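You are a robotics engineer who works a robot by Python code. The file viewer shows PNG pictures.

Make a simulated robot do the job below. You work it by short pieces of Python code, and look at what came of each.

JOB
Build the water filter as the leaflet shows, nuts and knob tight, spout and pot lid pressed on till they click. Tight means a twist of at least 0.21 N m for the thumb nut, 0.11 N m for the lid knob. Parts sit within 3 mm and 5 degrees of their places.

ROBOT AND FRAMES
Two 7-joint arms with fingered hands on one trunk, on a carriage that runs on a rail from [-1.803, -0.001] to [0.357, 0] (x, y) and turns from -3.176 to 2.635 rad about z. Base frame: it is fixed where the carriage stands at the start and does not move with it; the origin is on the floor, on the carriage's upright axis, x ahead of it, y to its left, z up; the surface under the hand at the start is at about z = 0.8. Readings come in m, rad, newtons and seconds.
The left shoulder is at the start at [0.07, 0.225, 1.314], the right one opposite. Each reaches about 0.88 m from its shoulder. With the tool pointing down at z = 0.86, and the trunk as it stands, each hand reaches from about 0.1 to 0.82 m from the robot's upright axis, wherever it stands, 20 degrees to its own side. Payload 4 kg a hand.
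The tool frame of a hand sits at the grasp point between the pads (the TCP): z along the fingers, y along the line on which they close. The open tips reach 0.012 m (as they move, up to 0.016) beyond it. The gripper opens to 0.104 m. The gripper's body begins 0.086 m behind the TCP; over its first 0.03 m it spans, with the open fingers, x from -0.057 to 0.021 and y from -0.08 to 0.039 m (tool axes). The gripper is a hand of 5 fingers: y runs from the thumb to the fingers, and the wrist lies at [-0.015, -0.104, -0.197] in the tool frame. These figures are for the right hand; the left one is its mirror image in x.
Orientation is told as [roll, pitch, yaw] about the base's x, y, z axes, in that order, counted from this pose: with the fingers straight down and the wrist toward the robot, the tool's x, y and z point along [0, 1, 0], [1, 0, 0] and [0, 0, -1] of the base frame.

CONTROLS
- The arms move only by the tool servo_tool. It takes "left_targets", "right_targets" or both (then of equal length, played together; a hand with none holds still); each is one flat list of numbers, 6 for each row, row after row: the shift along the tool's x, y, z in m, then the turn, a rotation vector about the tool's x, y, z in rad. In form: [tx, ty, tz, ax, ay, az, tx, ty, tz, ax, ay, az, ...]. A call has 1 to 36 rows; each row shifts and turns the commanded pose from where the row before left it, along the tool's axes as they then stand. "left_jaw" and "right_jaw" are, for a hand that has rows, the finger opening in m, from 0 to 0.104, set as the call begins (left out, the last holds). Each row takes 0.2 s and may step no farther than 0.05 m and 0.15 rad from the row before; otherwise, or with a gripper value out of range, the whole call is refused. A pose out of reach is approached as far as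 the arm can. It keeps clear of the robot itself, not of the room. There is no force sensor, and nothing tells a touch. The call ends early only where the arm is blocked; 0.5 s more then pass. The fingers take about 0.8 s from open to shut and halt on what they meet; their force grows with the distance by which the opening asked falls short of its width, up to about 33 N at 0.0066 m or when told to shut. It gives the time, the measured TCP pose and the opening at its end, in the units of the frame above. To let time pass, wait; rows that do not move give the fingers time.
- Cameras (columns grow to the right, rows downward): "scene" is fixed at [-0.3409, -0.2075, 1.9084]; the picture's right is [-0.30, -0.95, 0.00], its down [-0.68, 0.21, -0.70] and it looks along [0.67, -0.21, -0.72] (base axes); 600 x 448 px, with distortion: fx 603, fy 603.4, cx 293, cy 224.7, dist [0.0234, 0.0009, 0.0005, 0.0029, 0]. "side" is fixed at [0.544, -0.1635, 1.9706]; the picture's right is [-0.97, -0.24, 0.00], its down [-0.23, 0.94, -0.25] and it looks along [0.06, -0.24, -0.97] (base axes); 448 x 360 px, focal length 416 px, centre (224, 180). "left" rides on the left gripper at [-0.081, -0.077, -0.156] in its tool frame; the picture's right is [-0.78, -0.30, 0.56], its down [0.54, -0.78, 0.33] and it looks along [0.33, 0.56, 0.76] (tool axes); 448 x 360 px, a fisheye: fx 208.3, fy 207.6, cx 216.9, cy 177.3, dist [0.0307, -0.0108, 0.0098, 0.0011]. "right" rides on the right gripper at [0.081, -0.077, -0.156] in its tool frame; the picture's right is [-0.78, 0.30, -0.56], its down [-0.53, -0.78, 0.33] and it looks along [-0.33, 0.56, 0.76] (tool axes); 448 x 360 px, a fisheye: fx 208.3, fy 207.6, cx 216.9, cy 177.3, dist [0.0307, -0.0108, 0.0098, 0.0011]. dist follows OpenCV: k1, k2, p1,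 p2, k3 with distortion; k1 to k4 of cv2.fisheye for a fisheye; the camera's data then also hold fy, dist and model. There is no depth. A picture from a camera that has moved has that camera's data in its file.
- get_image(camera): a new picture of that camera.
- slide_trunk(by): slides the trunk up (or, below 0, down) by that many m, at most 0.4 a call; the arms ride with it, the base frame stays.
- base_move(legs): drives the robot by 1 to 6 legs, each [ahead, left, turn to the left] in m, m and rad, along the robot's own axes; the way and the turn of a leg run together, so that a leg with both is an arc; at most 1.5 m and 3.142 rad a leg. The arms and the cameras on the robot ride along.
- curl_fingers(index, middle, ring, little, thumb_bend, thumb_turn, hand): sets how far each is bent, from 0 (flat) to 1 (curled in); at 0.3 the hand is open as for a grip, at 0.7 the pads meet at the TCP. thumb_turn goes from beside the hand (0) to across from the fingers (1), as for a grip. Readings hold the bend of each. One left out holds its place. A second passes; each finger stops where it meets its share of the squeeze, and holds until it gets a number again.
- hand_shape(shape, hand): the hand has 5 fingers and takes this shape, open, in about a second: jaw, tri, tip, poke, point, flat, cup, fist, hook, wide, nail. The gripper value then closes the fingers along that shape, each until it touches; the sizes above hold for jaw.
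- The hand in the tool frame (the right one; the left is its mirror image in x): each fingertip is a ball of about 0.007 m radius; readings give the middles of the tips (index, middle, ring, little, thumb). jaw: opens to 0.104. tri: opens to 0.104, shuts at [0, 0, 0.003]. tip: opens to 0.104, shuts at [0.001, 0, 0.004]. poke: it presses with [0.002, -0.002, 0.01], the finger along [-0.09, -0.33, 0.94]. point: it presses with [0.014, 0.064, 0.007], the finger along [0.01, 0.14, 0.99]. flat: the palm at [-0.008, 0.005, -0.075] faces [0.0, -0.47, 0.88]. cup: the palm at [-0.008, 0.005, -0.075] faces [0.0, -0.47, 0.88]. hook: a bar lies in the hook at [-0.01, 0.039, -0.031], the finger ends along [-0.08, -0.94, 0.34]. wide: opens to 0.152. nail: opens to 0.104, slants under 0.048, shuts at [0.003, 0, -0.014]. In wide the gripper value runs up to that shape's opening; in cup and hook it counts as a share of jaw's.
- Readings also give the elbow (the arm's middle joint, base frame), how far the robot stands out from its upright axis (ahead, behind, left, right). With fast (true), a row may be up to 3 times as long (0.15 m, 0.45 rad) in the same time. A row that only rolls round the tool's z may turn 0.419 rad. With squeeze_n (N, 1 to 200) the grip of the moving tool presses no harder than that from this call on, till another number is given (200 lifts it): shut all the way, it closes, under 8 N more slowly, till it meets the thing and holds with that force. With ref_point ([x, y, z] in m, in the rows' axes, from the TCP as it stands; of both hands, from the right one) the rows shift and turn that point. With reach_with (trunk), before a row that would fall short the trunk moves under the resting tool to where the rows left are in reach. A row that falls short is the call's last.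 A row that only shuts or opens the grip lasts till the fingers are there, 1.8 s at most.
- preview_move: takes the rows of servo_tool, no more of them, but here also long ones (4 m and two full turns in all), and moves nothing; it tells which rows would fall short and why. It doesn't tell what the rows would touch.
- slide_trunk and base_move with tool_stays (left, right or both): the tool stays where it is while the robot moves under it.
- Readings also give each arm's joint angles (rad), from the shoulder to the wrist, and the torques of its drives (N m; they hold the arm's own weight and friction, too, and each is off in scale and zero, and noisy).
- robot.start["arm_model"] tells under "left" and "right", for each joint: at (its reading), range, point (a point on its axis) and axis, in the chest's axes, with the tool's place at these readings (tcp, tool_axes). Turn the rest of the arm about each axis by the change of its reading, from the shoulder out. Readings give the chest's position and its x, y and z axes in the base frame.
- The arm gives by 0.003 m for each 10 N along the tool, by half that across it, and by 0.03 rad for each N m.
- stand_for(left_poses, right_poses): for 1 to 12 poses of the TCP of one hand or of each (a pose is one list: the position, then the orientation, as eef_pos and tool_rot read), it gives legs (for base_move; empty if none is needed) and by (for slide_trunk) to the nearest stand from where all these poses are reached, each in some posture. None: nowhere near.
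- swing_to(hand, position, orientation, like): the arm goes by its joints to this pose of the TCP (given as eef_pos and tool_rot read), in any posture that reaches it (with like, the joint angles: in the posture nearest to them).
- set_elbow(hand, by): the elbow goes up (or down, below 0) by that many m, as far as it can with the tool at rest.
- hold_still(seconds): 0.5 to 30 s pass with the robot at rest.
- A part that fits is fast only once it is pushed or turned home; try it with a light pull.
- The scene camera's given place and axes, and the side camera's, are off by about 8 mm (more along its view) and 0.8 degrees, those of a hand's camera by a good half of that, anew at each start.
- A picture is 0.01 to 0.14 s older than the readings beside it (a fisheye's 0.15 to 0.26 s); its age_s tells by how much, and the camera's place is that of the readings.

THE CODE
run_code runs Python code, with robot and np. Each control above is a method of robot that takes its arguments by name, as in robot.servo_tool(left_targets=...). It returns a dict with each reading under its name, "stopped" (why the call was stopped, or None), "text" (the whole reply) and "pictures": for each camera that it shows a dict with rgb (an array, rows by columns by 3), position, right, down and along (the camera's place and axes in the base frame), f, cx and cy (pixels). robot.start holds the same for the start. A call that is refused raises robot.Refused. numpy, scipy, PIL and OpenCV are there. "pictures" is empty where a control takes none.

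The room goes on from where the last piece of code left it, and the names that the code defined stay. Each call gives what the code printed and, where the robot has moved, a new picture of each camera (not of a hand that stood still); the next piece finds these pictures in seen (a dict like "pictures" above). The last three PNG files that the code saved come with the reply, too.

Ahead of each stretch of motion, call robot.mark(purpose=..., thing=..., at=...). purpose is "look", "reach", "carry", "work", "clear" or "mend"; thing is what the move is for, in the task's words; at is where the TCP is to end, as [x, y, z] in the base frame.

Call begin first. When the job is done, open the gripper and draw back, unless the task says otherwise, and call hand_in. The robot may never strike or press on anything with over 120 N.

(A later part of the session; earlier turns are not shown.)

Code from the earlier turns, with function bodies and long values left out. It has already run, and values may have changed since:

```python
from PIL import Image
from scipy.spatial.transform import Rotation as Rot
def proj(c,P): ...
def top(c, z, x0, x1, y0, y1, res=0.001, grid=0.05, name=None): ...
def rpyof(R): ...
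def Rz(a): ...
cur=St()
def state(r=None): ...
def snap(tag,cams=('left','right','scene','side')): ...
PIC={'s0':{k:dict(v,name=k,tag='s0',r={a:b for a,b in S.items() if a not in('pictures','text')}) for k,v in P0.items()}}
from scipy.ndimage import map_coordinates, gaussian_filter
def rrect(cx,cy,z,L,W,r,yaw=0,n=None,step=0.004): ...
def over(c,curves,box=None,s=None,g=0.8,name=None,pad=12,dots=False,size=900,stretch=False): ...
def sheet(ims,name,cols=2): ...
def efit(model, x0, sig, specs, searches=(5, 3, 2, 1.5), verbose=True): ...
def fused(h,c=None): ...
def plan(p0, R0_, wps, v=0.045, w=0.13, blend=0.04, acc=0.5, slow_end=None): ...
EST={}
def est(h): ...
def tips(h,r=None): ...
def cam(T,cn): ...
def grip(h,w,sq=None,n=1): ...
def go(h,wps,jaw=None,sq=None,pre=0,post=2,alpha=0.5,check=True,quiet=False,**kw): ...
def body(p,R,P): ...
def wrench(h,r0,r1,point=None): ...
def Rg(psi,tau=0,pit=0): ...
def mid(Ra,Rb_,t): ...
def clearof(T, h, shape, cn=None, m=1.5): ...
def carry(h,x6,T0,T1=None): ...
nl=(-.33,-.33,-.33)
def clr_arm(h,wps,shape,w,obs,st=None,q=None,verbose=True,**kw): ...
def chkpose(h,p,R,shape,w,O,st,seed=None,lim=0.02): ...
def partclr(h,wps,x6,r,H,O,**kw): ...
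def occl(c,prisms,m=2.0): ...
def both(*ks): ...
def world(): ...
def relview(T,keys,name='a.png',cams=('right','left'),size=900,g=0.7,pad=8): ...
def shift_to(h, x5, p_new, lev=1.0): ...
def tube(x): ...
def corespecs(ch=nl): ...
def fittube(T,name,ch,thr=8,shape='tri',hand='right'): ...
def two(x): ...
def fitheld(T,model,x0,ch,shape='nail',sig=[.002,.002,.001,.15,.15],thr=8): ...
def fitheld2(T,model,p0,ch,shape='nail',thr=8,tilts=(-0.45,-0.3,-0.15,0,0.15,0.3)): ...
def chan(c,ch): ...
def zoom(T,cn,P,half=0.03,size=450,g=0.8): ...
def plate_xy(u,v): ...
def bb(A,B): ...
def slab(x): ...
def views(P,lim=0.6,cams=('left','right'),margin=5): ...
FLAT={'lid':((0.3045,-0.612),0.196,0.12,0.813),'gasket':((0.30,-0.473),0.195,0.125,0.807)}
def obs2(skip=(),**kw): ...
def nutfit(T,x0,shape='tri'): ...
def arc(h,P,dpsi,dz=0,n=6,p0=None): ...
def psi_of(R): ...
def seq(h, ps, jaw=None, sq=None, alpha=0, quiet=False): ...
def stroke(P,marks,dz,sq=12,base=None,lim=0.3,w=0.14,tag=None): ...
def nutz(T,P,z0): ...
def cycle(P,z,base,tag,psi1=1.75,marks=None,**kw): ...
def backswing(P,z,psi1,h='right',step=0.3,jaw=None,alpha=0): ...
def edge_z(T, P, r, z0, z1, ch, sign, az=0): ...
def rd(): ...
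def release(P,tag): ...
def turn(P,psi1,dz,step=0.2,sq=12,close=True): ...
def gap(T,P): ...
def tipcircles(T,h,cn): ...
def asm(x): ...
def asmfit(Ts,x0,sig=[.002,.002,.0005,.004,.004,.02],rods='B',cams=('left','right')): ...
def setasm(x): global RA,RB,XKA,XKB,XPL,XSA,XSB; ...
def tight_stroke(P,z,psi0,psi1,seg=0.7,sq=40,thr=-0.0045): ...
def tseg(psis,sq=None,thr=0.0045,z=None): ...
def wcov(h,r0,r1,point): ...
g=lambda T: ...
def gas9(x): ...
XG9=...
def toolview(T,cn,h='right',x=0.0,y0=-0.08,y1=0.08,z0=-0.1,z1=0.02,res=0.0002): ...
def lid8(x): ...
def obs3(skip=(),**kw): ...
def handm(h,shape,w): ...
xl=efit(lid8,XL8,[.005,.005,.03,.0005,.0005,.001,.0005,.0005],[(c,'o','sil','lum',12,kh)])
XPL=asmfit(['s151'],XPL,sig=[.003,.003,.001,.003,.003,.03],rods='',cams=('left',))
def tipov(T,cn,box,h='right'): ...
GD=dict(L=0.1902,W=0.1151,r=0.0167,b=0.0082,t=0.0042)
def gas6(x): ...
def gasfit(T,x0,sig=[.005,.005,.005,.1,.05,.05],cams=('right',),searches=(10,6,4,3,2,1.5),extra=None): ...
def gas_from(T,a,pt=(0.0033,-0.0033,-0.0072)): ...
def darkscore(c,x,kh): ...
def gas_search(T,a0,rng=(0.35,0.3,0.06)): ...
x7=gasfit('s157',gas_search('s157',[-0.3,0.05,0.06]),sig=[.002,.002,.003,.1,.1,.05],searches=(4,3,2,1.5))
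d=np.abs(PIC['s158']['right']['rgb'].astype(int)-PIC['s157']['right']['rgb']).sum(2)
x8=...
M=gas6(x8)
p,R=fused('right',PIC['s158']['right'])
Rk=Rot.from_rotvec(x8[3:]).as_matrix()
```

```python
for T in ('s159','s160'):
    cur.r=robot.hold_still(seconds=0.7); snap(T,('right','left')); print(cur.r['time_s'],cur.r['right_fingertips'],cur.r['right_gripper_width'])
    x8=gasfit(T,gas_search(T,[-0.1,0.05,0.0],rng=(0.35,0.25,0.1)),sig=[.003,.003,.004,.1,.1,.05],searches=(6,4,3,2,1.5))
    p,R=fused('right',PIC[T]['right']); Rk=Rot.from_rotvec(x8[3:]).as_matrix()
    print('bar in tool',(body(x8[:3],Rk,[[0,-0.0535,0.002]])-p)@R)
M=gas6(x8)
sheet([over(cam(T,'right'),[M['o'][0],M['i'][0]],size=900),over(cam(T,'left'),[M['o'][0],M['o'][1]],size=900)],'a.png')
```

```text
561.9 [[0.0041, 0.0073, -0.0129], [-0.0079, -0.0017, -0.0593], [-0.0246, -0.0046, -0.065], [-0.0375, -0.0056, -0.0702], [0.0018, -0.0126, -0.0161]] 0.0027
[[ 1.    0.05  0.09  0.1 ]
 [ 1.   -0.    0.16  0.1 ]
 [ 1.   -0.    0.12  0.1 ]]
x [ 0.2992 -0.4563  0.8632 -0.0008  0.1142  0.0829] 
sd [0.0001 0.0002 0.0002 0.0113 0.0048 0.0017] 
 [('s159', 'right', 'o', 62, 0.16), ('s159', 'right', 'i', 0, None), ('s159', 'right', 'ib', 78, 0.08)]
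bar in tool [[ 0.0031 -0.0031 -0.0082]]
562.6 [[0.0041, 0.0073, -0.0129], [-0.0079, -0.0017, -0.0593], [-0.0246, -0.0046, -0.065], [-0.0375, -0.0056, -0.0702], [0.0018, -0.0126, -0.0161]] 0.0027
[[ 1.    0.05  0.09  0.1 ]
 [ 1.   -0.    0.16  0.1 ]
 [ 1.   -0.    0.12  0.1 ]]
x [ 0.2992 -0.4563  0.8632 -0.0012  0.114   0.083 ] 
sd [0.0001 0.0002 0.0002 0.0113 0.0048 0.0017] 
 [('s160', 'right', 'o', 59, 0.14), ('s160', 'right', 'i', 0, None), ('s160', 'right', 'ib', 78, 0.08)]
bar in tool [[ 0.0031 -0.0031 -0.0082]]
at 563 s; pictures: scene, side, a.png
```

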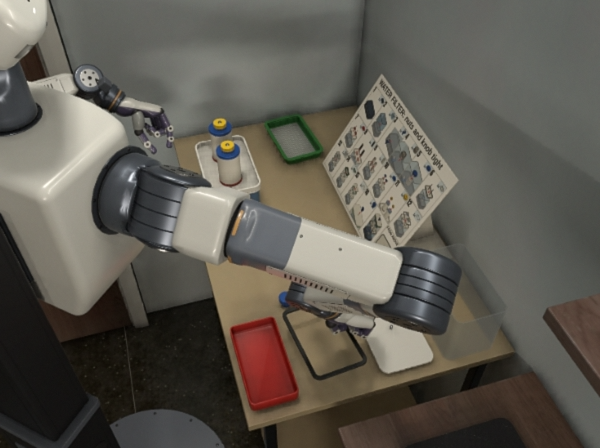

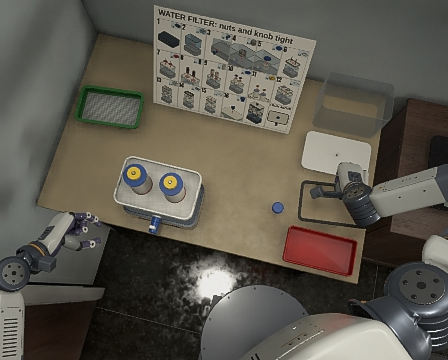

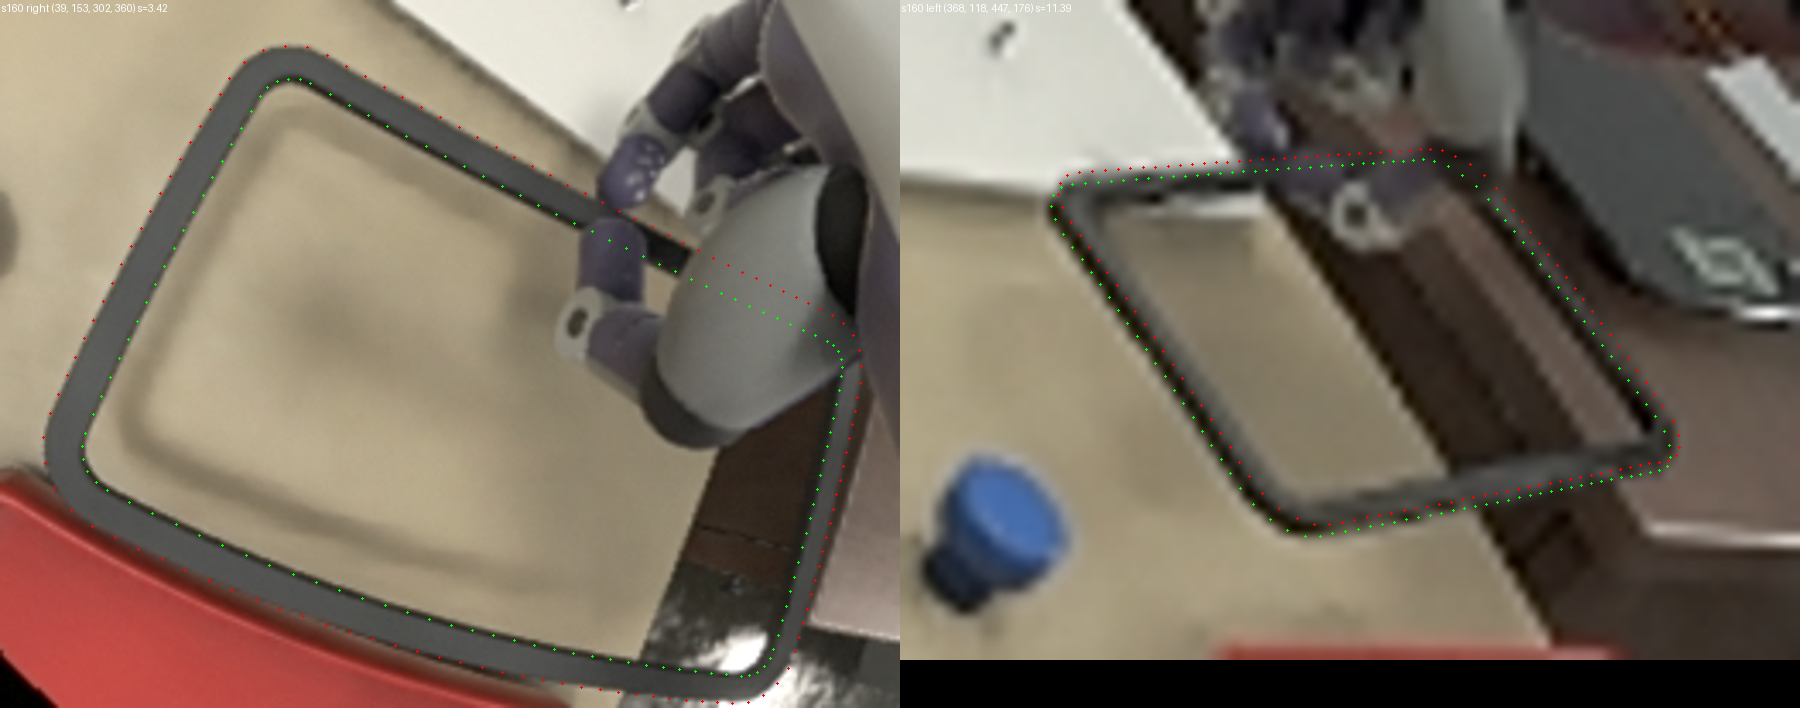

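```python
FLAT.pop('gasket',None)
def hand_for(h,x_now,x_new,T=None):
    pm,Rm=fused(h,PIC[T][h]) if T else fused(h); p,R=est(h)
    D=Rot.from_rotvec(x_new[3:6]).as_matrix()@Rot.from_rotvec(x_now[3:6]).as_matrix().T
    return np.array(x_new[:3])+D@(pm-x_now[:3])+(p-pm),D@R
def framepts(x): return np.vstack(gas6(x)['o']+gas6(x)['i'])[::3]
def heldclr(h,wps,P,O,**kw):
    p,R=est(h); ps=plan(p,R,wps,**{**kw,'v':0.01,'w':0.04}); loc=(P-p)@R; out={}
    for n,f in O.items():
        c=[f(np.c_[p_+loc@R_.T,np.zeros(len(loc))]).min() for p_,R_ in ps]; k=int(np.argmin(c))
        if c[k]<0.03: out[n]=(round(float(c[k]),3),np.round(ps[k][0],3))
    print('held',out)
XG=x8.copy()
tg=lambda z:np.r_[XPL[:2],z,-0.015,0.075,XPL[5]]
pA,RA_=hand_for('right',XG,tg(1.10),'s160'); pB,RB_=hand_for('right',XG,tg(1.005),'s160'); pF,RF_=hand_for('right',XG,tg(0.9785),'s160')
print(pA,pB,pF,rpyof(RA_))
O=obs3(); p,R=est('right')
wr=[(p+[0.01,0,0.07],R),(np.array([0.50,-0.46,1.085]),mid(R,RA_,0.6)),(pA+[-0.06,0,0.003],RA_),(pA,RA_),(pB,RB_)]
clr_arm('right',wr,'nail',0.003,O,blend=0.015); heldclr('right',wr,framepts(XG),O,blend=0.015)
print(chkpose('right',pF,RF_,'nail',0.003,O,state()))
```

```text
[ 0.7512 -0.4205  1.0947] [ 0.7512 -0.4205  0.9997] [ 0.7512 -0.4205  0.9732] [ 0.0433  0.0263 -1.6042]
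right ikerr 0.000 qend [ 1.27  0.21 -1.61  1.49  0.75 -1.76  2.15] q6 max 1.95 q4 max 2.46 elb [ 0.45 -0.47  1.24] {'asm': (0.029, 8, array([ 0.751, -0.421,  1.   ])), 'rodA': (0.033, 68, array([ 0.751, -0.421,  1.   ])), 'rodB': (0.028, 68, array([ 0.751, -0.421,  1.   ])), 'stA': (0.011, 67, array([ 0.751, -0.421,  1.   ])), 'stB': (0.007, 67, array([ 0.751, -0.421,  1.   ])), 'nA': (0.022, 68, array([ 0.751, -0.421,  1.   ])), 'nB': (0.017, 68, array([ 0.751, -0.421,  1.   ]))}
held {'asm': (0.02, array([ 0.751, -0.421,  1.   ])), 'rodA': (0.027, array([ 0.703, -0.421,  1.097])), 'rodB': (0.022, array([ 0.606, -0.438,  1.092])), 'tray': (0.03, array([ 0.302, -0.512,  0.862])), 'stA': (0.017, array([ 0.751, -0.421,  1.044])), 'stB': (0.016, array([ 0.751, -0.421,  1.034])), 'nA': (0.027, array([ 0.713, -0.421,  1.097])), 'nB': (0.021, array([ 0.596, -0.44 ,  1.091]))}
('ik 0.000', array([ 1.18,  0.2 , -1.56,  1.45,  0.65, -1.75,  2.11]), array([ 0.45, -0.46,  1.22]), {'asm': (0.002, 8), 'floor': (0.015, 8), 'rodB': (0.005, 40), 'stA': (0.01, 68), 'stB': (0.005, 68), 'nB': (0.001, 40)})
at 563 s; pictures: none, as the robot has not moved
```

```python
wr=[(p+[0.01,0,0.07],R),(np.array([0.50,-0.46,1.085]),mid(R,RA_,0.6)),(pA+[-0.06,0,0.003],RA_),(pA,RA_)]
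go('right',wr,v=0.03,blend=0.025,acc=0.25,post=2)
snap('s161',('right','left'))
x9=gasfit('s161',carry('right',XG,'s160','s161'),sig=[.002,.002,.003,.05,.05,.03],searches=(5,4,3,2,1.5))
M=gas6(x9); print(cur.r['right_fingertips'],cur.r['right_gripper_width'],carry('right',XG,'s160','s161'))
sheet([over(cam('s161','right'),[M['o'][0],M['i'][0]],size=900),over(cam('s161','left'),[M['o'][0],M['o'][1]],size=900,pad=50)],'a.png')
```

```text
right 25 rows; at [ 0.7511 -0.4212  1.0934] err mm [-0.1 -0.7 -1.3] rot [-1.  1. -0.] w 0.0 q [1.566, 0.227, -1.735, 1.578, 1.045, -1.754, 2.217] elb [0.4628, -0.4829, 1.3447] tq [17.69, -0.35, 7.63, 0.38, -0.64, -0.29, 0.21]
x [ 0.7568 -0.3634  1.0989 -0.0128  0.0438 -0.011 ] 
sd [0.0003 0.0005 0.0008 0.0311 0.0183 0.0058] 
 [('s161', 'right', 'o', 1, 0.68), ('s161', 'right', 'i', 0, None), ('s161', 'right', 'ib', 24, 0.13)]
[[0.0052, 0.003, -0.0149], [-0.0079, -0.0017, -0.0593], [-0.0245, -0.0037, -0.0658], [-0.0354, -0.0053, -0.0708], [0.0016, -0.0082, -0.0155]] 0.0 [ 0.7542 -0.365   1.0989 -0.0164  0.0772 -0.0066]
at 568 s; pictures: scene, right, side, a.png
```

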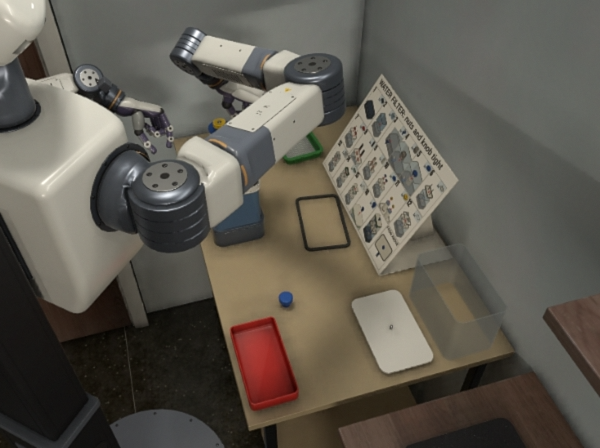

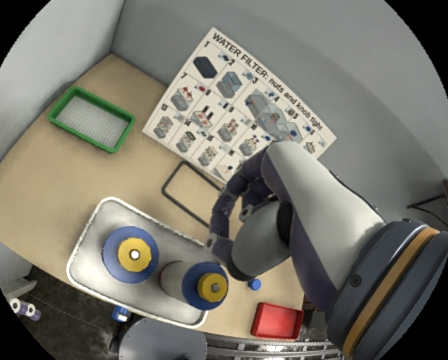

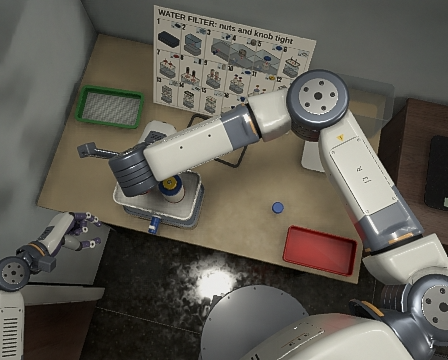

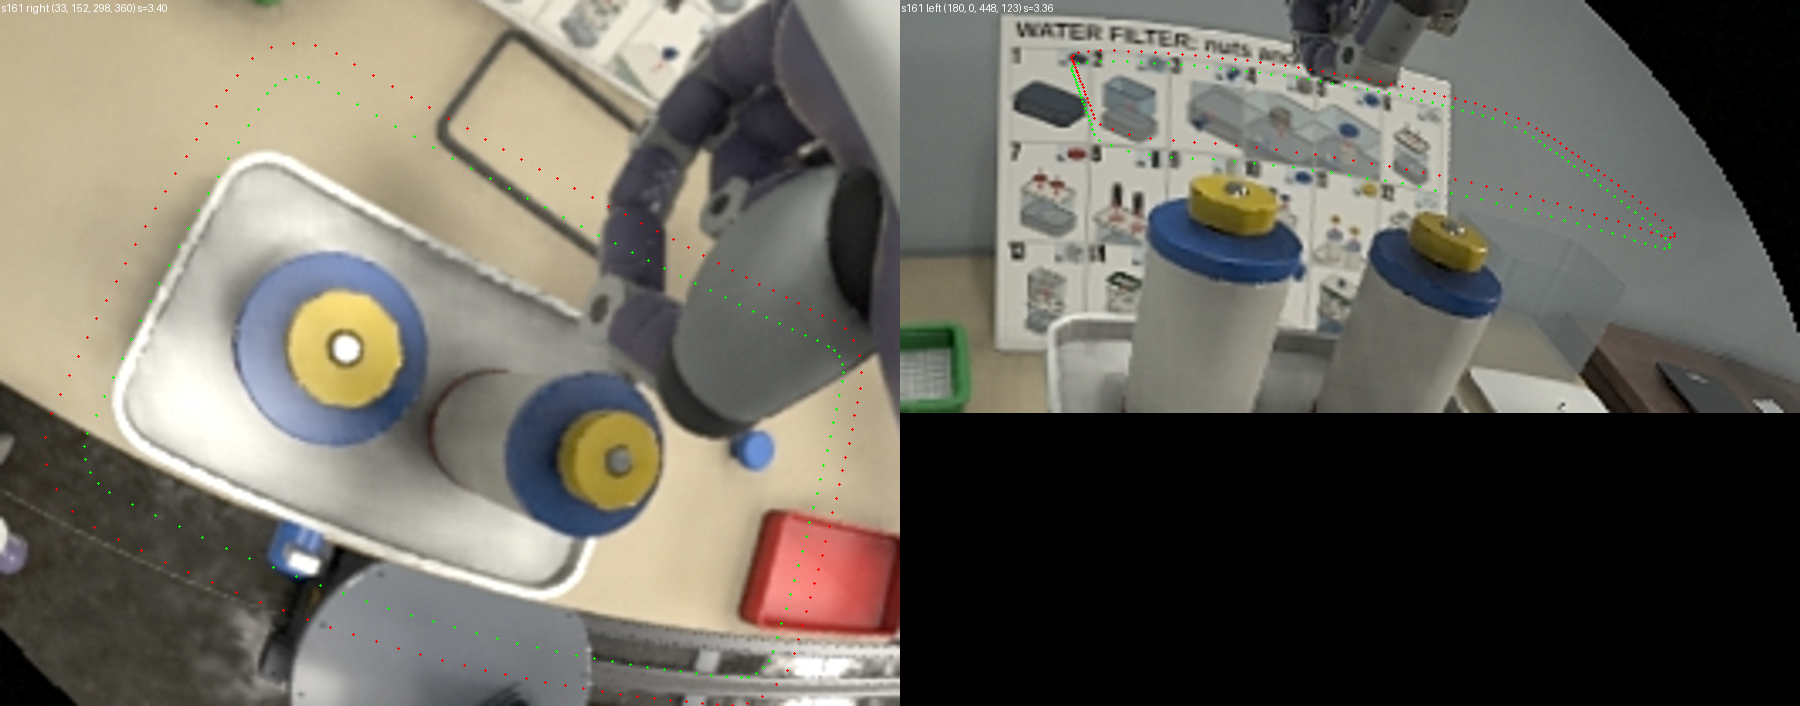

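```python
snap('s161',('scene','side'))
sheet([top(cam('s161',cn),0.803,0.38,0.86,-0.72,-0.40,res=0.0005,grid=0.04) for cn in ('right','scene','side','left')],'a.png')
d=np.abs(PIC['s161']['scene']['rgb'].astype(int)-PIC['s151']['scene']['rgb']).sum(2); Image.fromarray(np.clip(d*2,0,255).astype(np.uint8)).resize((1200,896)).save('b.png')
```

```text
at 568 s; pictures: a.png, b.png
```

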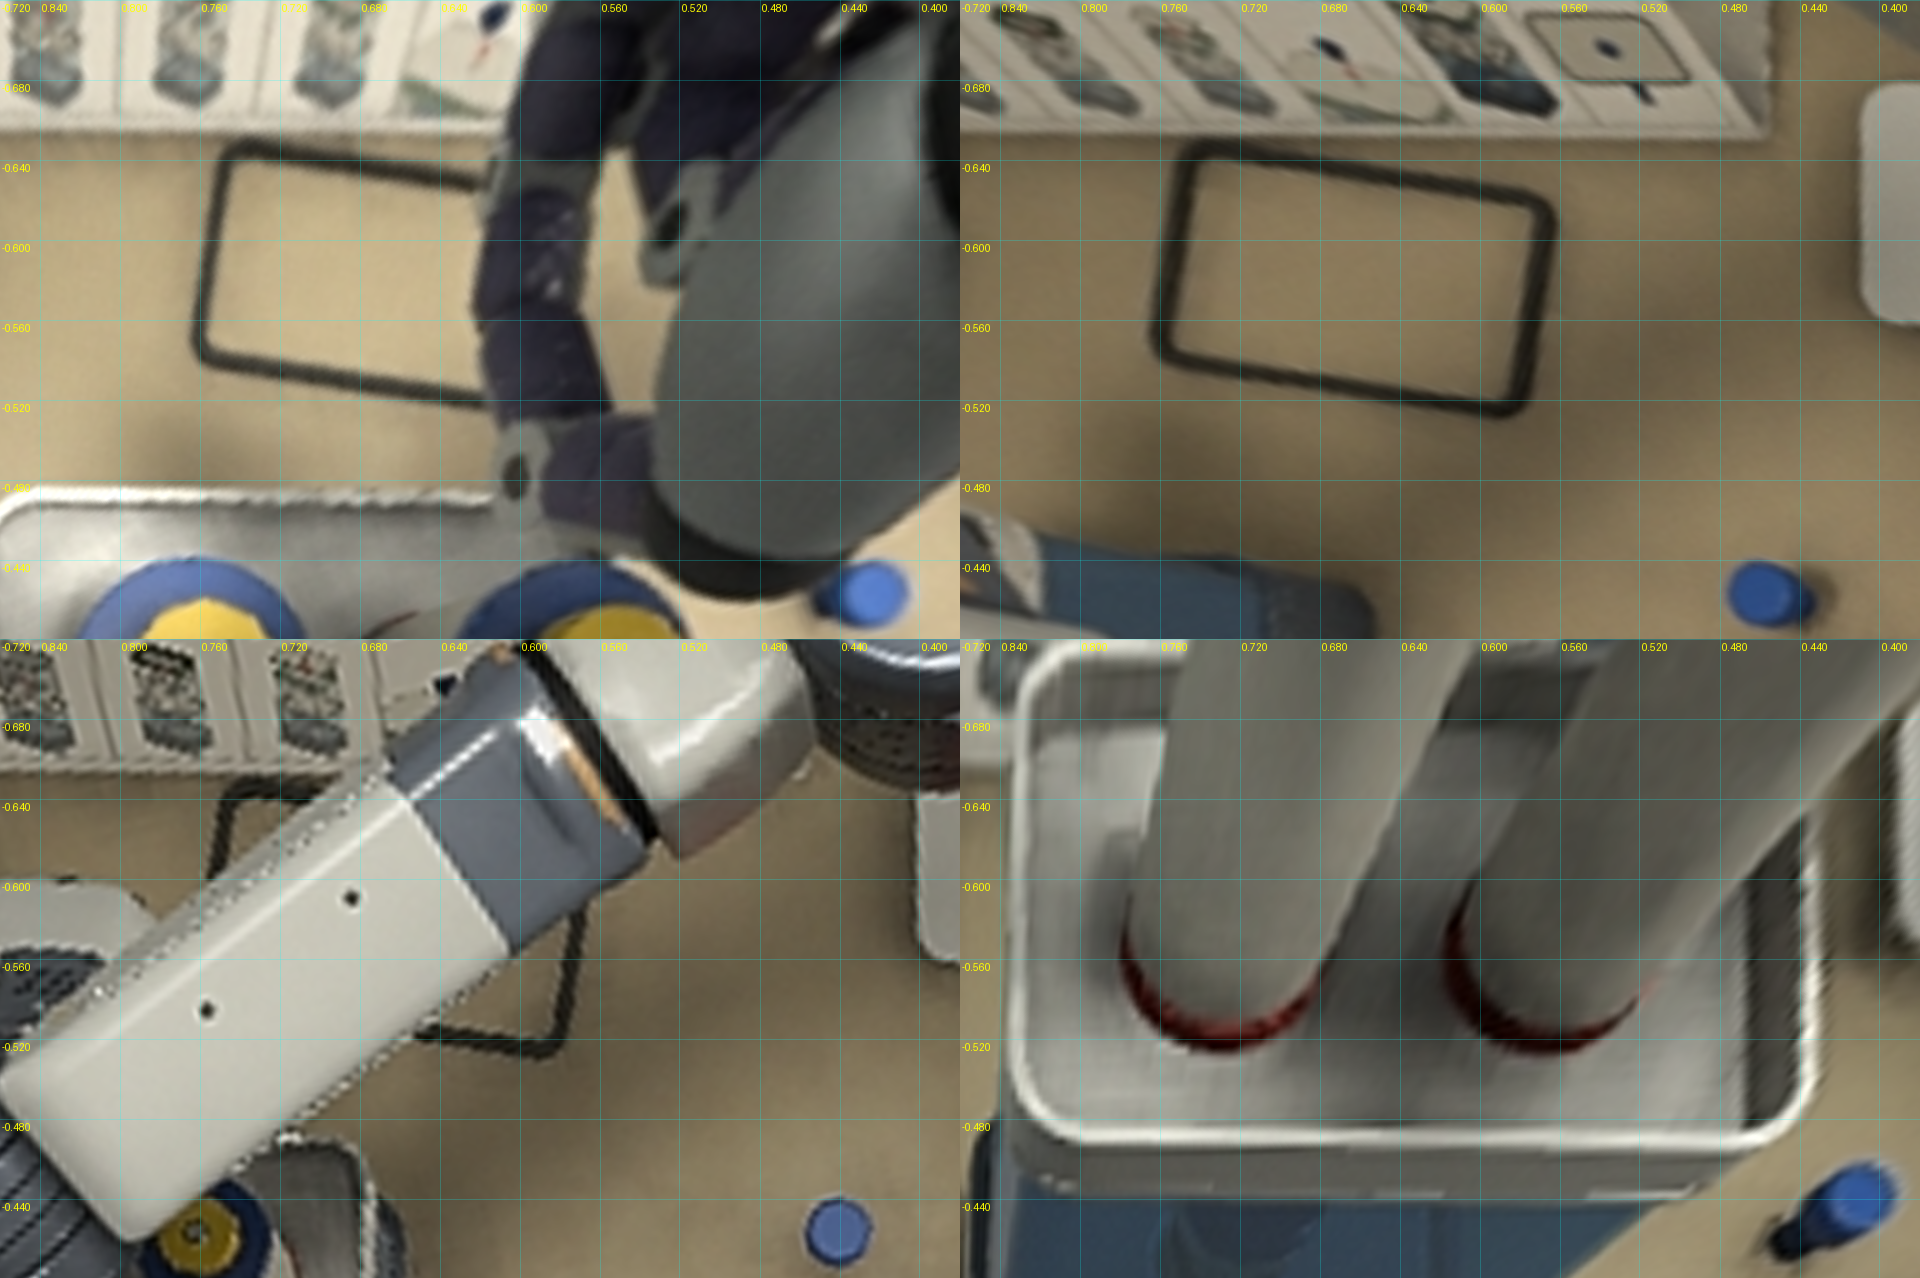

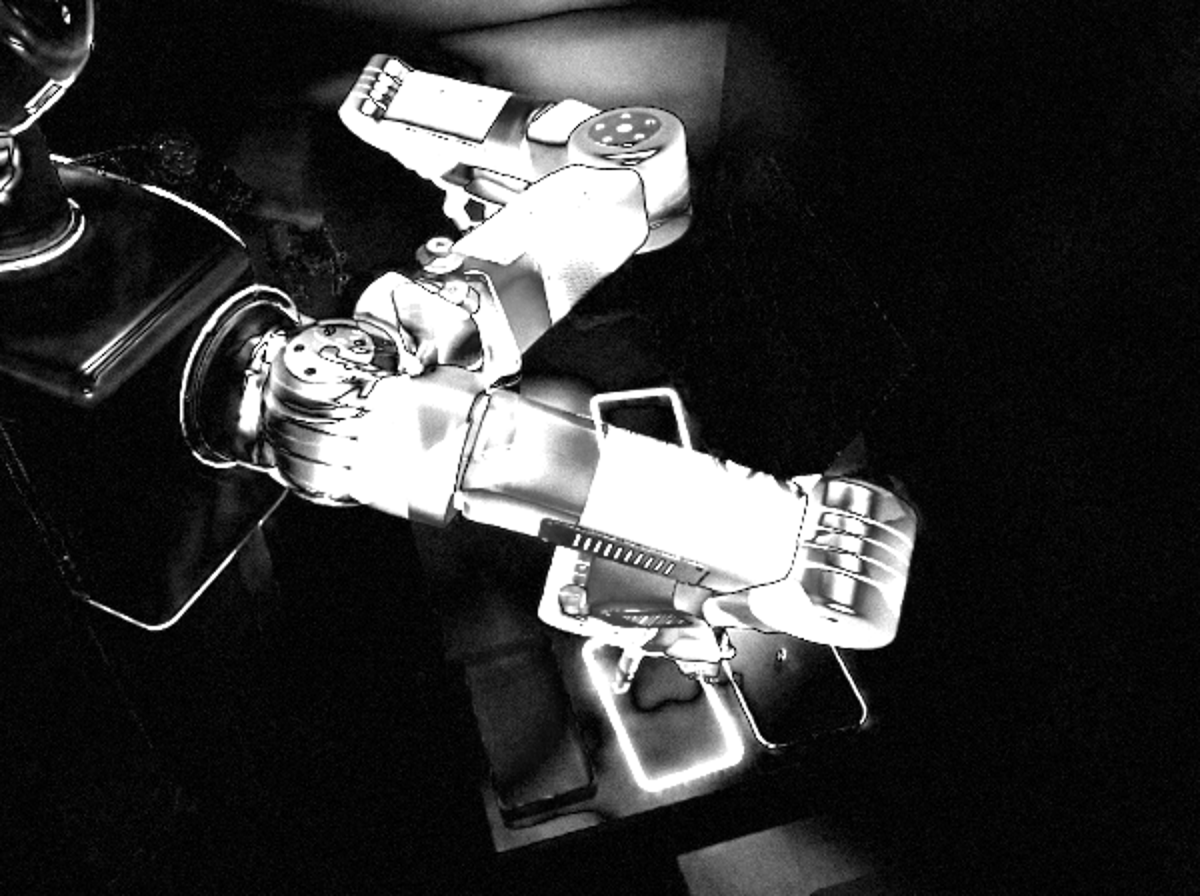

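```python
sp=[]
for cn in ('right','scene'):
    c=cam('s161',cn); kh=clearof('s161','right','nail',m=8) if cn=='right' else None
    sp+=[(c,'o','sil',nl,12,kh),(c,'i','topnear','lum',12,kh),(c,'ib','topfar','lum',12,kh)]
xg=efit(gas9,np.r_[0.664,-0.581,-0.16,XG9[3:]],[.005,.005,.05,.0002,.0002,.001,.0002,.0003,.0003],sp)
for T in ('s155','s157','s160'):
    c=cam(T,'right'); kh=clearof(T,'right','nail',m=6)
    xl=efit(lid8,xl,[.005,.005,.03,.0002,.0002,.0005,.0003,.0003],[(c,'o','sil','lum',12,kh)])
for T in ('s151','s161'):
    xl_=efit(lid8,xl,[.005,.005,.03,.0002,.0002,.0005,.0003,.0003],[(cam(T,'scene'),'o','sil','lum',12,lambda P,q:P[:,0]<0.29 if T=='s151' else P[:,0]<1)])
```

```text
x [ 0.6639 -0.5803 -0.157   0.1903  0.1151  0.0167  0.0081  0.8053  0.801 ] 
sd [0.0002 0.0001 0.0025 0.0002 0.0002 0.0007 0.0001 0.0002 0.0002] 
 [('s161', 'right', 'o', 72, 0.11), ('s161', 'right', 'i', 46, 0.11), ('s161', 'right', 'ib', 25, 0.03), ('s161', 'scene', 'o', 120, 0.1), ('s161', 'scene', 'i', 60, 0.07), ('s161', 'scene', 'ib', 60, 0.15)]
x [ 0.307  -0.6128  0.0001  0.1938  0.1182  0.0188  0.813   0.8118] 
sd [0.0002 0.0003 0.0043 0.0002 0.0002 0.0005 0.0002 0.0003] 
 [('s155', 'right', 'o', 67, 0.04)]
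x [ 0.307  -0.6151  0.0033  0.1938  0.1182  0.0188  0.8131  0.8118] 
sd [0.0002 0.0003 0.0042 0.0002 0.0002 0.0004 0.0002 0.0003] 
 [('s157', 'right', 'o', 70, 0.05)]
x [ 0.307  -0.6153  0.0036  0.1938  0.1183  0.0188  0.8132  0.8117] 
sd [0.0002 0.0003 0.0042 0.0002 0.0002 0.0004 0.0002 0.0003] 
 [('s160', 'right', 'o', 70, 0.02)]
x [ 0.3051 -0.6123  0.0019  0.1938  0.1183  0.0188  0.8132  0.8117] 
sd [0.0003 0.0005 0.009  0.0002 0.0002 0.0005 0.0003 0.0003] 
 [('s151', 'scene', 'o', 54, 0.11)]
x [ 0.3054 -0.6148  0.0022  0.1939  0.1184  0.0187  0.8134  0.8116] 
sd [0.0003 0.0002 0.0035 0.0002 0.0002 0.0005 0.0003 0.0003] 
 [('s161', 'scene', 'o', 120, 0.1)]
at 568 s; pictures: none, as the robot has not moved
```

```python
XL8=xl.copy(); FLAT['lid']=((0.3068,-0.6152),0.194,0.1186,0.8134)
O=obs3(); S=state()
Rk=Rz(xg[2]); sb=xg[:2]+Rk[:2,:2]@[-0.091,0]; RS=Rg(xg[2]); pS=sb-RS[:2,0]*0.003
p,R=est('right')
wr=[(np.array([0.66,-0.51,1.075]),Rg(-1.1)),(np.r_[pS+[0.0,0.005],0.90],Rg(-0.3)),(np.r_[pS,0.845],RS),(np.r_[pS,0.808],RS)]
q=clr_arm('right',wr,'nail',0.018,O,blend=0.03)
print('lay',chkpose('right',[0.372,-0.572,0.809],Rg(-0.05),'nail',0.018,O,S,seed=q))
for psi in (1.52,):
    print('pinch',chkpose('right',[0.463,-0.52,0.8135],Rg(psi,0,0.02),'tri',0.022,O,S,seed=q))
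    for pit in (0,-0.05,-0.1):
        for dx in (0,-0.003):
            print('place',pit,dx,chkpose('right',[XPL[0]+dx,XPL[1]+0.0535,0.989],Rg(np.pi/2,0,pit),'tri',0.012,O,S,seed=np.array([1.49,0.44,-1.7,1.4,2.17,-1.2,-1.36])))
print(Rg(np.pi/2,0,-0.1))
print(robot.start['arm_model']['right'] if False else [j['range'] for j in robot.start['arm_model']['right']['joints']] if 'joints' in robot.start['arm_model']['right'] else robot.start['arm_model']['right'].keys())
```

```text
right ikerr 0.000 qend [ 0.56  0.81 -1.08  1.35  1.1  -0.51 -0.18] q6 max 1.75 q4 max 1.93 elb [ 0.19 -0.48  1.15] {'table': (0.012, 8, array([ 0.574, -0.569,  0.808]))}
lay ('ik 0.000', array([ 0.17,  1.23, -0.94,  1.53,  1.93, -0.33, -1.06]), array([ 0.06, -0.47,  1.22]), {'table': (0.013, 8), 'lid': (0.002, 8)})
pinch ('ik 0.000', array([ 0.7 ,  0.79, -1.16,  1.16,  1.71, -1.39, -2.11]), array([ 0.22, -0.49,  1.16]), {'table': (0.001, 8)})
place 0 0 ('ik 0.000', array([ 1.26,  0.18, -1.56,  1.12,  1.97, -1.31, -1.51]), array([ 0.46, -0.46,  1.25]), {'asm': (0.002, 8), 'floor': (0.014, 8), 'rodA': (0.019, 39), 'stA': (0.008, 67), 'stB': (0.005, 67), 'nA': (0.012, 39), 'nB': (0.014, 70)})
place 0 -0.003 ('ik 0.000', array([ 1.26,  0.19, -1.56,  1.14,  1.96, -1.3 , -1.5 ]), array([ 0.46, -0.46,  1.25]), {'asm': (0.002, 8), 'floor': (0.014, 8), 'rodA': (0.019, 39), 'stA': (0.011, 67), 'stB': (0.002, 67), 'nA': (0.012, 39), 'nB': (0.011, 70)})
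place -0.05 0 ('ik 0.000', array([ 1.24,  0.18, -1.53,  1.09,  2.  , -1.33, -1.55]), array([ 0.46, -0.46,  1.24]), {'asm': (0.003, 8), 'floor': (0.014, 60), 'rodA': (0.014, 39), 'stA': (0.007, 67), 'stB': (0.004, 69), 'nA': (0.009, 39), 'nB': (0.012, 70)})
place -0.05 -0.003 ('ik 0.000', array([ 1.24,  0.19, -1.53,  1.11,  2.  , -1.32, -1.54]), array([ 0.45, -0.46,  1.24]), {'asm': (0.003, 8), 'floor': (0.014, 60), 'rodA': (0.015, 39), 'rodB': (0.02, 70), 'stA': (0.009, 35), 'stB': (0.001, 69), 'nA': (0.009, 39), 'nB': (0.009, 70)})
place -0.1 0 ('ik 0.000', array([ 1.22,  0.18, -1.51,  1.06,  2.03, -1.35, -1.58]), array([ 0.46, -0.46,  1.23]), {'asm': (0.004, 8), 'floor': (0.013, 60), 'rodA': (0.01, 39), 'stA': (0.006, 69), 'stB': (0.002, 69), 'nA': (0.006, 39), 'nB': (0.01, 70)})
place -0.1 -0.003 ('ik 0.000', array([ 1.22,  0.19, -1.51,  1.07,  2.03, -1.35, -1.58]), array([ 0.45, -0.46,  1.23]), {'asm': (0.004, 8), 'floor': (0.013, 60), 'rodA': (0.01, 39), 'rodB': (0.018, 70), 'stA': (0.007, 35), 'stB': (-0.001, 69), 'nA': (0.006, 39), 'nB': (0.007, 70)})
[[-1.      0.      0.    ]
 [ 0.      0.995   0.0998]
 [ 0.      0.0998 -0.995 ]]
dict_keys(['at', 'range', 'point', 'axis', 'slides', 'tcp', 'tool_axes'])
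at 568 s; pictures: none, as the robot has not moved
```

```python
robot.mark(purpose='mend', thing='gasket', at=[float(pS[0]),float(pS[1]),0.796])
go('right',wr,jaw=0.019,v=0.04,blend=0.03,post=3,slow_end=0.25)
snap('s162',('right','left'))
c=cam('s162','right'); kh=clearof('s162','right','nail',m=6)
sp=[(c,'o','sil',nl,15,kh),(c,'i','topnear','lum',15,kh),(c,'ib','topfar','lum',15,kh)]
xg=efit(gas9,xg,[.005,.005,.05,.0002,.0002,.001,.0002,.0005,.0005],sp,searches=(6,4,3,2,1.5))
print(cur.r['right_fingertips'], tips('right')[[0,4]], xg[:2]+Rz(xg[2])[:2,:2]@[-0.091,0])
sheet([over(c,[gas9(xg)['o'][0]],size=900),tipov('s162','right',(160,130,300,300))],'a.png')
```

```text
right 18 rows; at [ 0.5725 -0.568   0.8069] err mm [-1.   1.1 -1.1] rot [ 3.  7. -5.] w 0.0176 q [1.213, 0.787, -2.168, 1.353, 0.569, -0.093, 0.967] elb [0.2669, -0.54, 1.2536] tq [13.65, 2.33, 6.36, 0.51, -0.09, 0.37, 0.2]
x [ 0.6635 -0.5804 -0.1544  0.1904  0.1151  0.0167  0.008   0.8058  0.8011] 
sd [0.0002 0.0002 0.0018 0.0002 0.0002 0.0005 0.0001 0.0003 0.0003] 
 [('s162', 'right', 'o', 73, 0.06), ('s162', 'right', 'i', 45, 0.09), ('s162', 'right', 'ib', 29, 0.05)]
[[0.0025, 0.0178, -0.0135], [-0.0077, -0.0032, -0.0483], [-0.0252, -0.0066, -0.0557], [-0.0369, -0.0087, -0.0622], [0.0023, -0.0172, -0.0154]] [[ 0.5911 -0.5688  0.8204]
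 [ 0.5565 -0.5634  0.8225]] [ 0.5736 -0.5664]
at 571 s; pictures: scene, right, side, a.png
```

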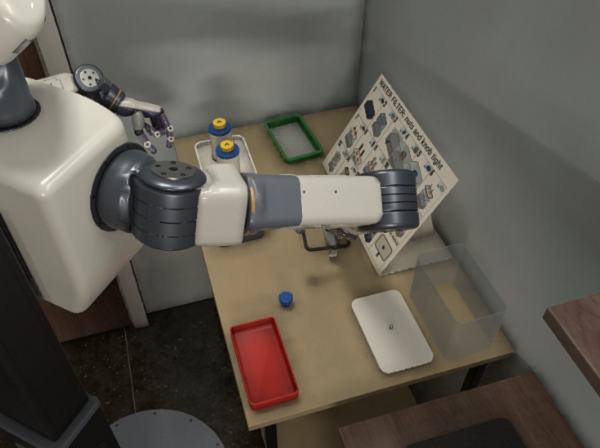

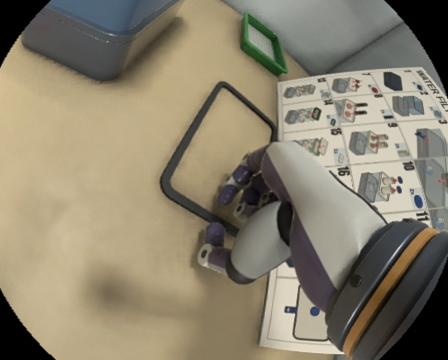

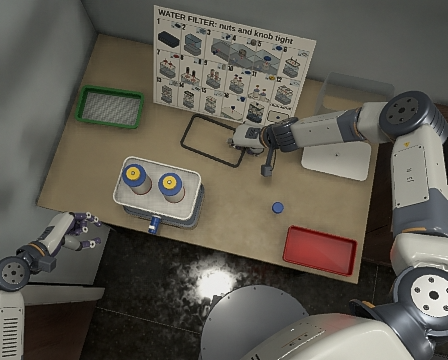

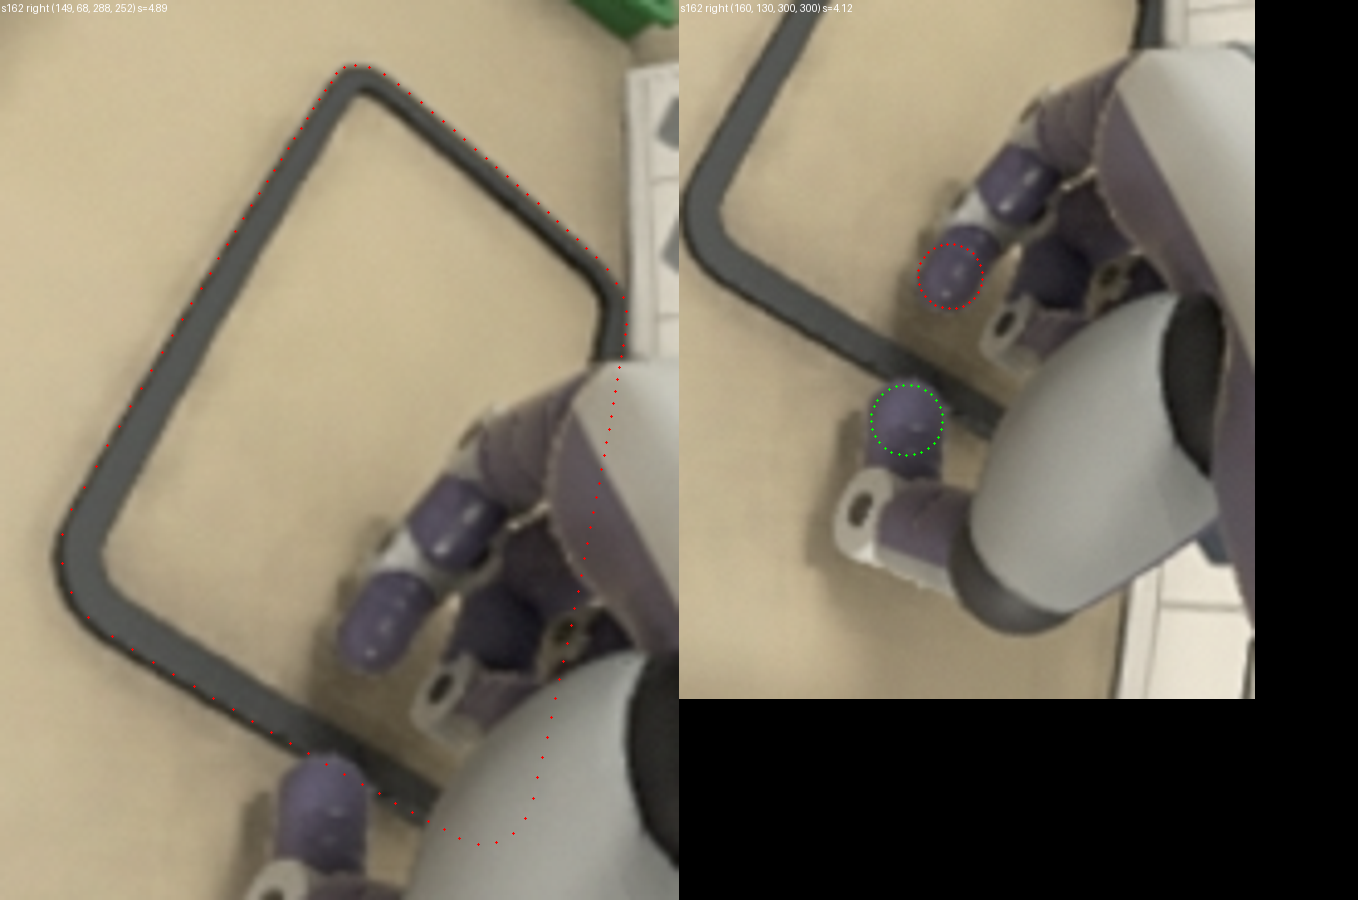

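```python
EST['right']=fused('right',PIC['s162']['right']); r0=rd()
sb=xg[:2]+Rz(xg[2])[:2,:2]@[-0.091,0]; RS=Rg(xg[2],0,-0.04); pS=sb-RS[:2,0]*0.0025+RS[:2,1]*0.001
go('right',[(np.r_[pS,0.801],RS),(np.r_[pS,0.7935],RS)],v=0.006,blend=0,alpha=0,post=1); print(wrench('right',r0,cur.r))
grip('right',0.0,sq=5,n=3)
robot.mark(purpose='mend', thing='gasket', at=[0.372,-0.574,0.811])
go('right',[(np.r_[pS,0.816],RS),(np.r_[pS+[-0.03,0.006],0.818],RS)],v=0.008,blend=0.004,post=2,alpha=0.5)
snap('s163',('right',)); print(cur.r['right_fingertips'],cur.r['right_gripper_width'])
x0=np.r_[xg[0]-0.03,xg[1]+0.004,0.812,0,0.115,xg[2]-0.02]
x6=gasfit('s163',x0,sig=[.004,.004,.004,.05,.05,.05]); M=gas6(x6); print(M['o'][1][[3,39,63,99]])
p,R=fused('right',PIC['s163']['right']); Rk=Rot.from_rotvec(x6[3:]).as_matrix()
print('bar in tool',(body(x6[:3],Rk,[[-0.091,0,0.002]])-p)@R)
over(cam('s163','right'),[M['o'][0],M['i'][0]],size=900,name='a.png')
```

```text
right 5 rows; at [ 0.5758 -0.5688  0.794 ] err mm [1.5 0.2 0.5] rot [-5. -1.  4.] w 0.0177 q [1.093, 0.801, -2.028, 1.302, 0.494, -0.061, 0.937] elb [0.2543, -0.5305, 1.2272] tq [14.1, 3.41, 6.12, 1.15, -0.05, 0.45, 0.2]
[-3.69  1.65  5.03 -0.05  0.06  0.  ]
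right grip w 0.0044 tips [[0.0038, 0.0072, -0.0139], [-0.0071, -0.0028, -0.0508], [-0.0243, -0.007, -0.0592], [-0.0361, -0.008, -0.0649], [0.0028, -0.0114, -0.0156]] bend [0.76, 0.95, 0.97, 0.98, 0.5, 1.0] pos [0.5755, -0.5697, 0.7942] None
right 10 rows; at [ 0.5444 -0.5635  0.8181] err mm [ 0.2 -0.5  0.1] rot [-4. -0.  3.] w 0.0032 q [1.112, 0.929, -2.011, 1.463, 0.466, -0.108, 0.915] elb [0.2169, -0.5331, 1.2451] tq [13.44, 2.62, 6.12, 1.04, 0.05, 0.61, 0.21]
[[0.0035, 0.0071, -0.013], [-0.0081, -0.0021, -0.0555], [-0.0251, -0.0055, -0.0641], [-0.0358, -0.0073, -0.0691], [0.0018, -0.0126, -0.0146]] 0.0032
x [ 0.6329 -0.5682  0.8118  0.0029  0.1196 -0.083 ] 
sd [0.001  0.0004 0.0012 0.0048 0.0061 0.0022] 
 [('s163', 'right', 'o', 72, 0.12), ('s163', 'right', 'i', 43, 0.07), ('s163', 'right', 'ib', 30, 0.18)]
[[ 0.7247 -0.5213  0.8012]
 [ 0.5461 -0.5101  0.8227]
 [ 0.5411 -0.6151  0.8225]
 [ 0.7196 -0.6263  0.801 ]]
bar in tool [[ 0.0025 -0.0015 -0.0067]]
at 576 s; pictures: scene, right, side, a.png
```

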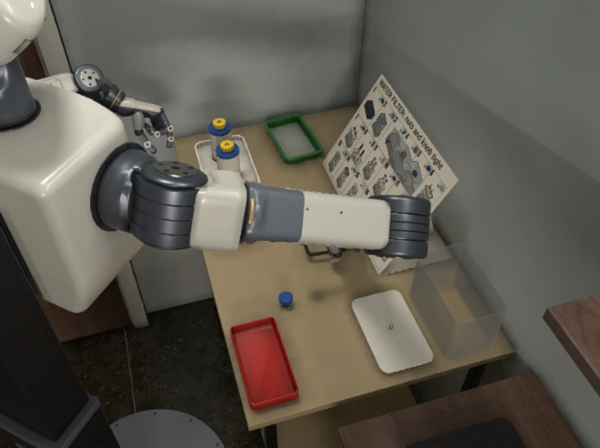

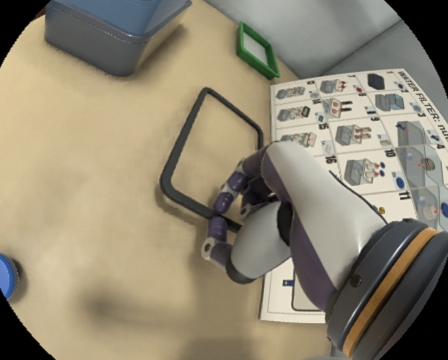

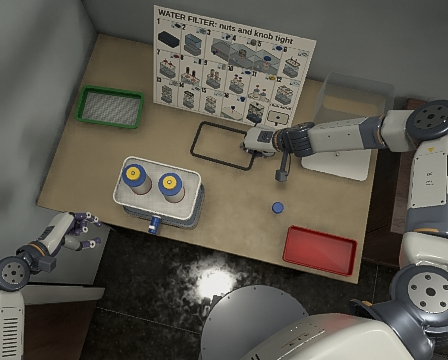

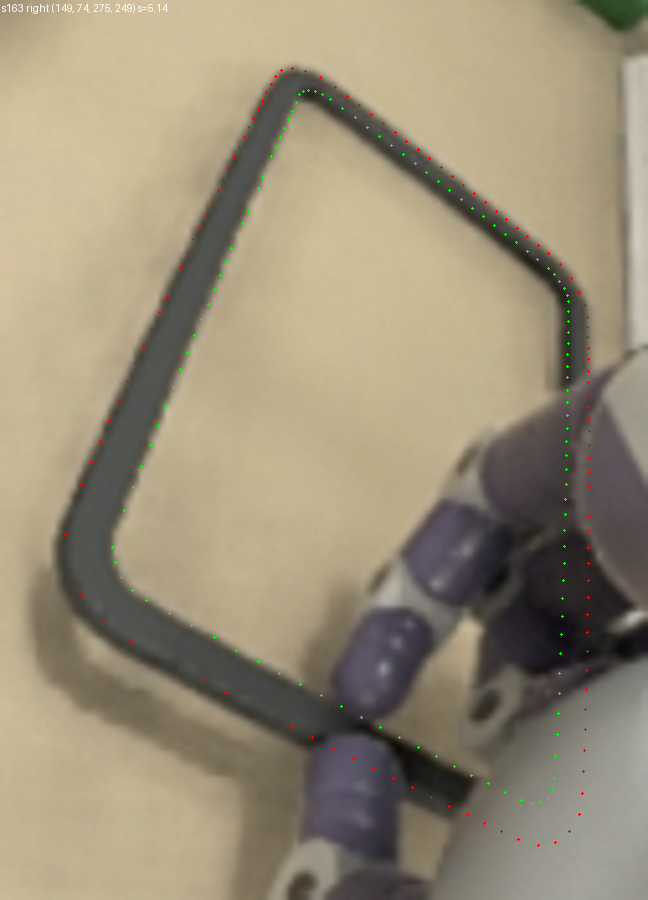

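```python
RS2=Rg(-0.09,0,-0.04)
go('right',[(np.array([0.46,-0.569,0.818]),RS2),(np.array([0.374,-0.574,0.818]),RS2),(np.array([0.372,-0.574,0.8105]),RS2)],v=0.016,blend=0.005,acc=0.34,post=2,alpha=0.3)
snap('s164',('right',)); print(cur.r['right_fingertips'],cur.r['right_gripper_width'])
x0=np.r_[0.461,-0.576,0.8085,0,0.08,-0.02]
x6=gasfit('s164',x0,sig=[.004,.004,.004,.05,.05,.08],searches=(14,10,6,4,3,2,1.5)); M=gas6(x6); print(M['o'][1][[3,39,63,99]])
p,R=fused('right',PIC['s164']['right']); Rk=Rot.from_rotvec(x6[3:]).as_matrix()
print('bar in tool',(body(x6[:3],Rk,[[-0.091,0,0.002]])-p)@R)
over(cam('s164','right'),[M['o'][0],M['i'][0]],size=900,name='a.png',pad=40)
```

```text
right 16 rows; at [ 0.3715 -0.5738  0.8102] err mm [-0.5  0.2 -0.3] rot [ 0. -4.  2.] w 0.003 q [0.991, 1.276, -2.021, 1.538, 0.398, 0.178, 0.747] elb [0.1027, -0.5121, 1.2746] tq [8.06, 6.69, 5.41, 1.31, 0.12, 0.54, 0.21]
[[0.0035, 0.0071, -0.013], [-0.0081, -0.0021, -0.0555], [-0.0251, -0.0055, -0.0641], [-0.0362, -0.006, -0.0695], [0.0026, -0.0121, -0.0154]] 0.003
x [ 0.4598 -0.5726  0.8083 -0.0017  0.0779 -0.0198] 
sd [0.001  0.0003 0.0012 0.0046 0.0064 0.0022] 
 [('s164', 'right', 'o', 68, 0.11), ('s164', 'right', 'i', 43, 0.06), ('s164', 'right', 'ib', 30, 0.16)]
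[[ 0.5488 -0.52    0.8013]
 [ 0.3692 -0.5201  0.8153]
 [ 0.3708 -0.6252  0.8153]
 [ 0.5504 -0.6251  0.8013]]
bar in tool [[ 0.0027 -0.0022 -0.0073]]
at 579 s; pictures: scene, right, side, a.png
```

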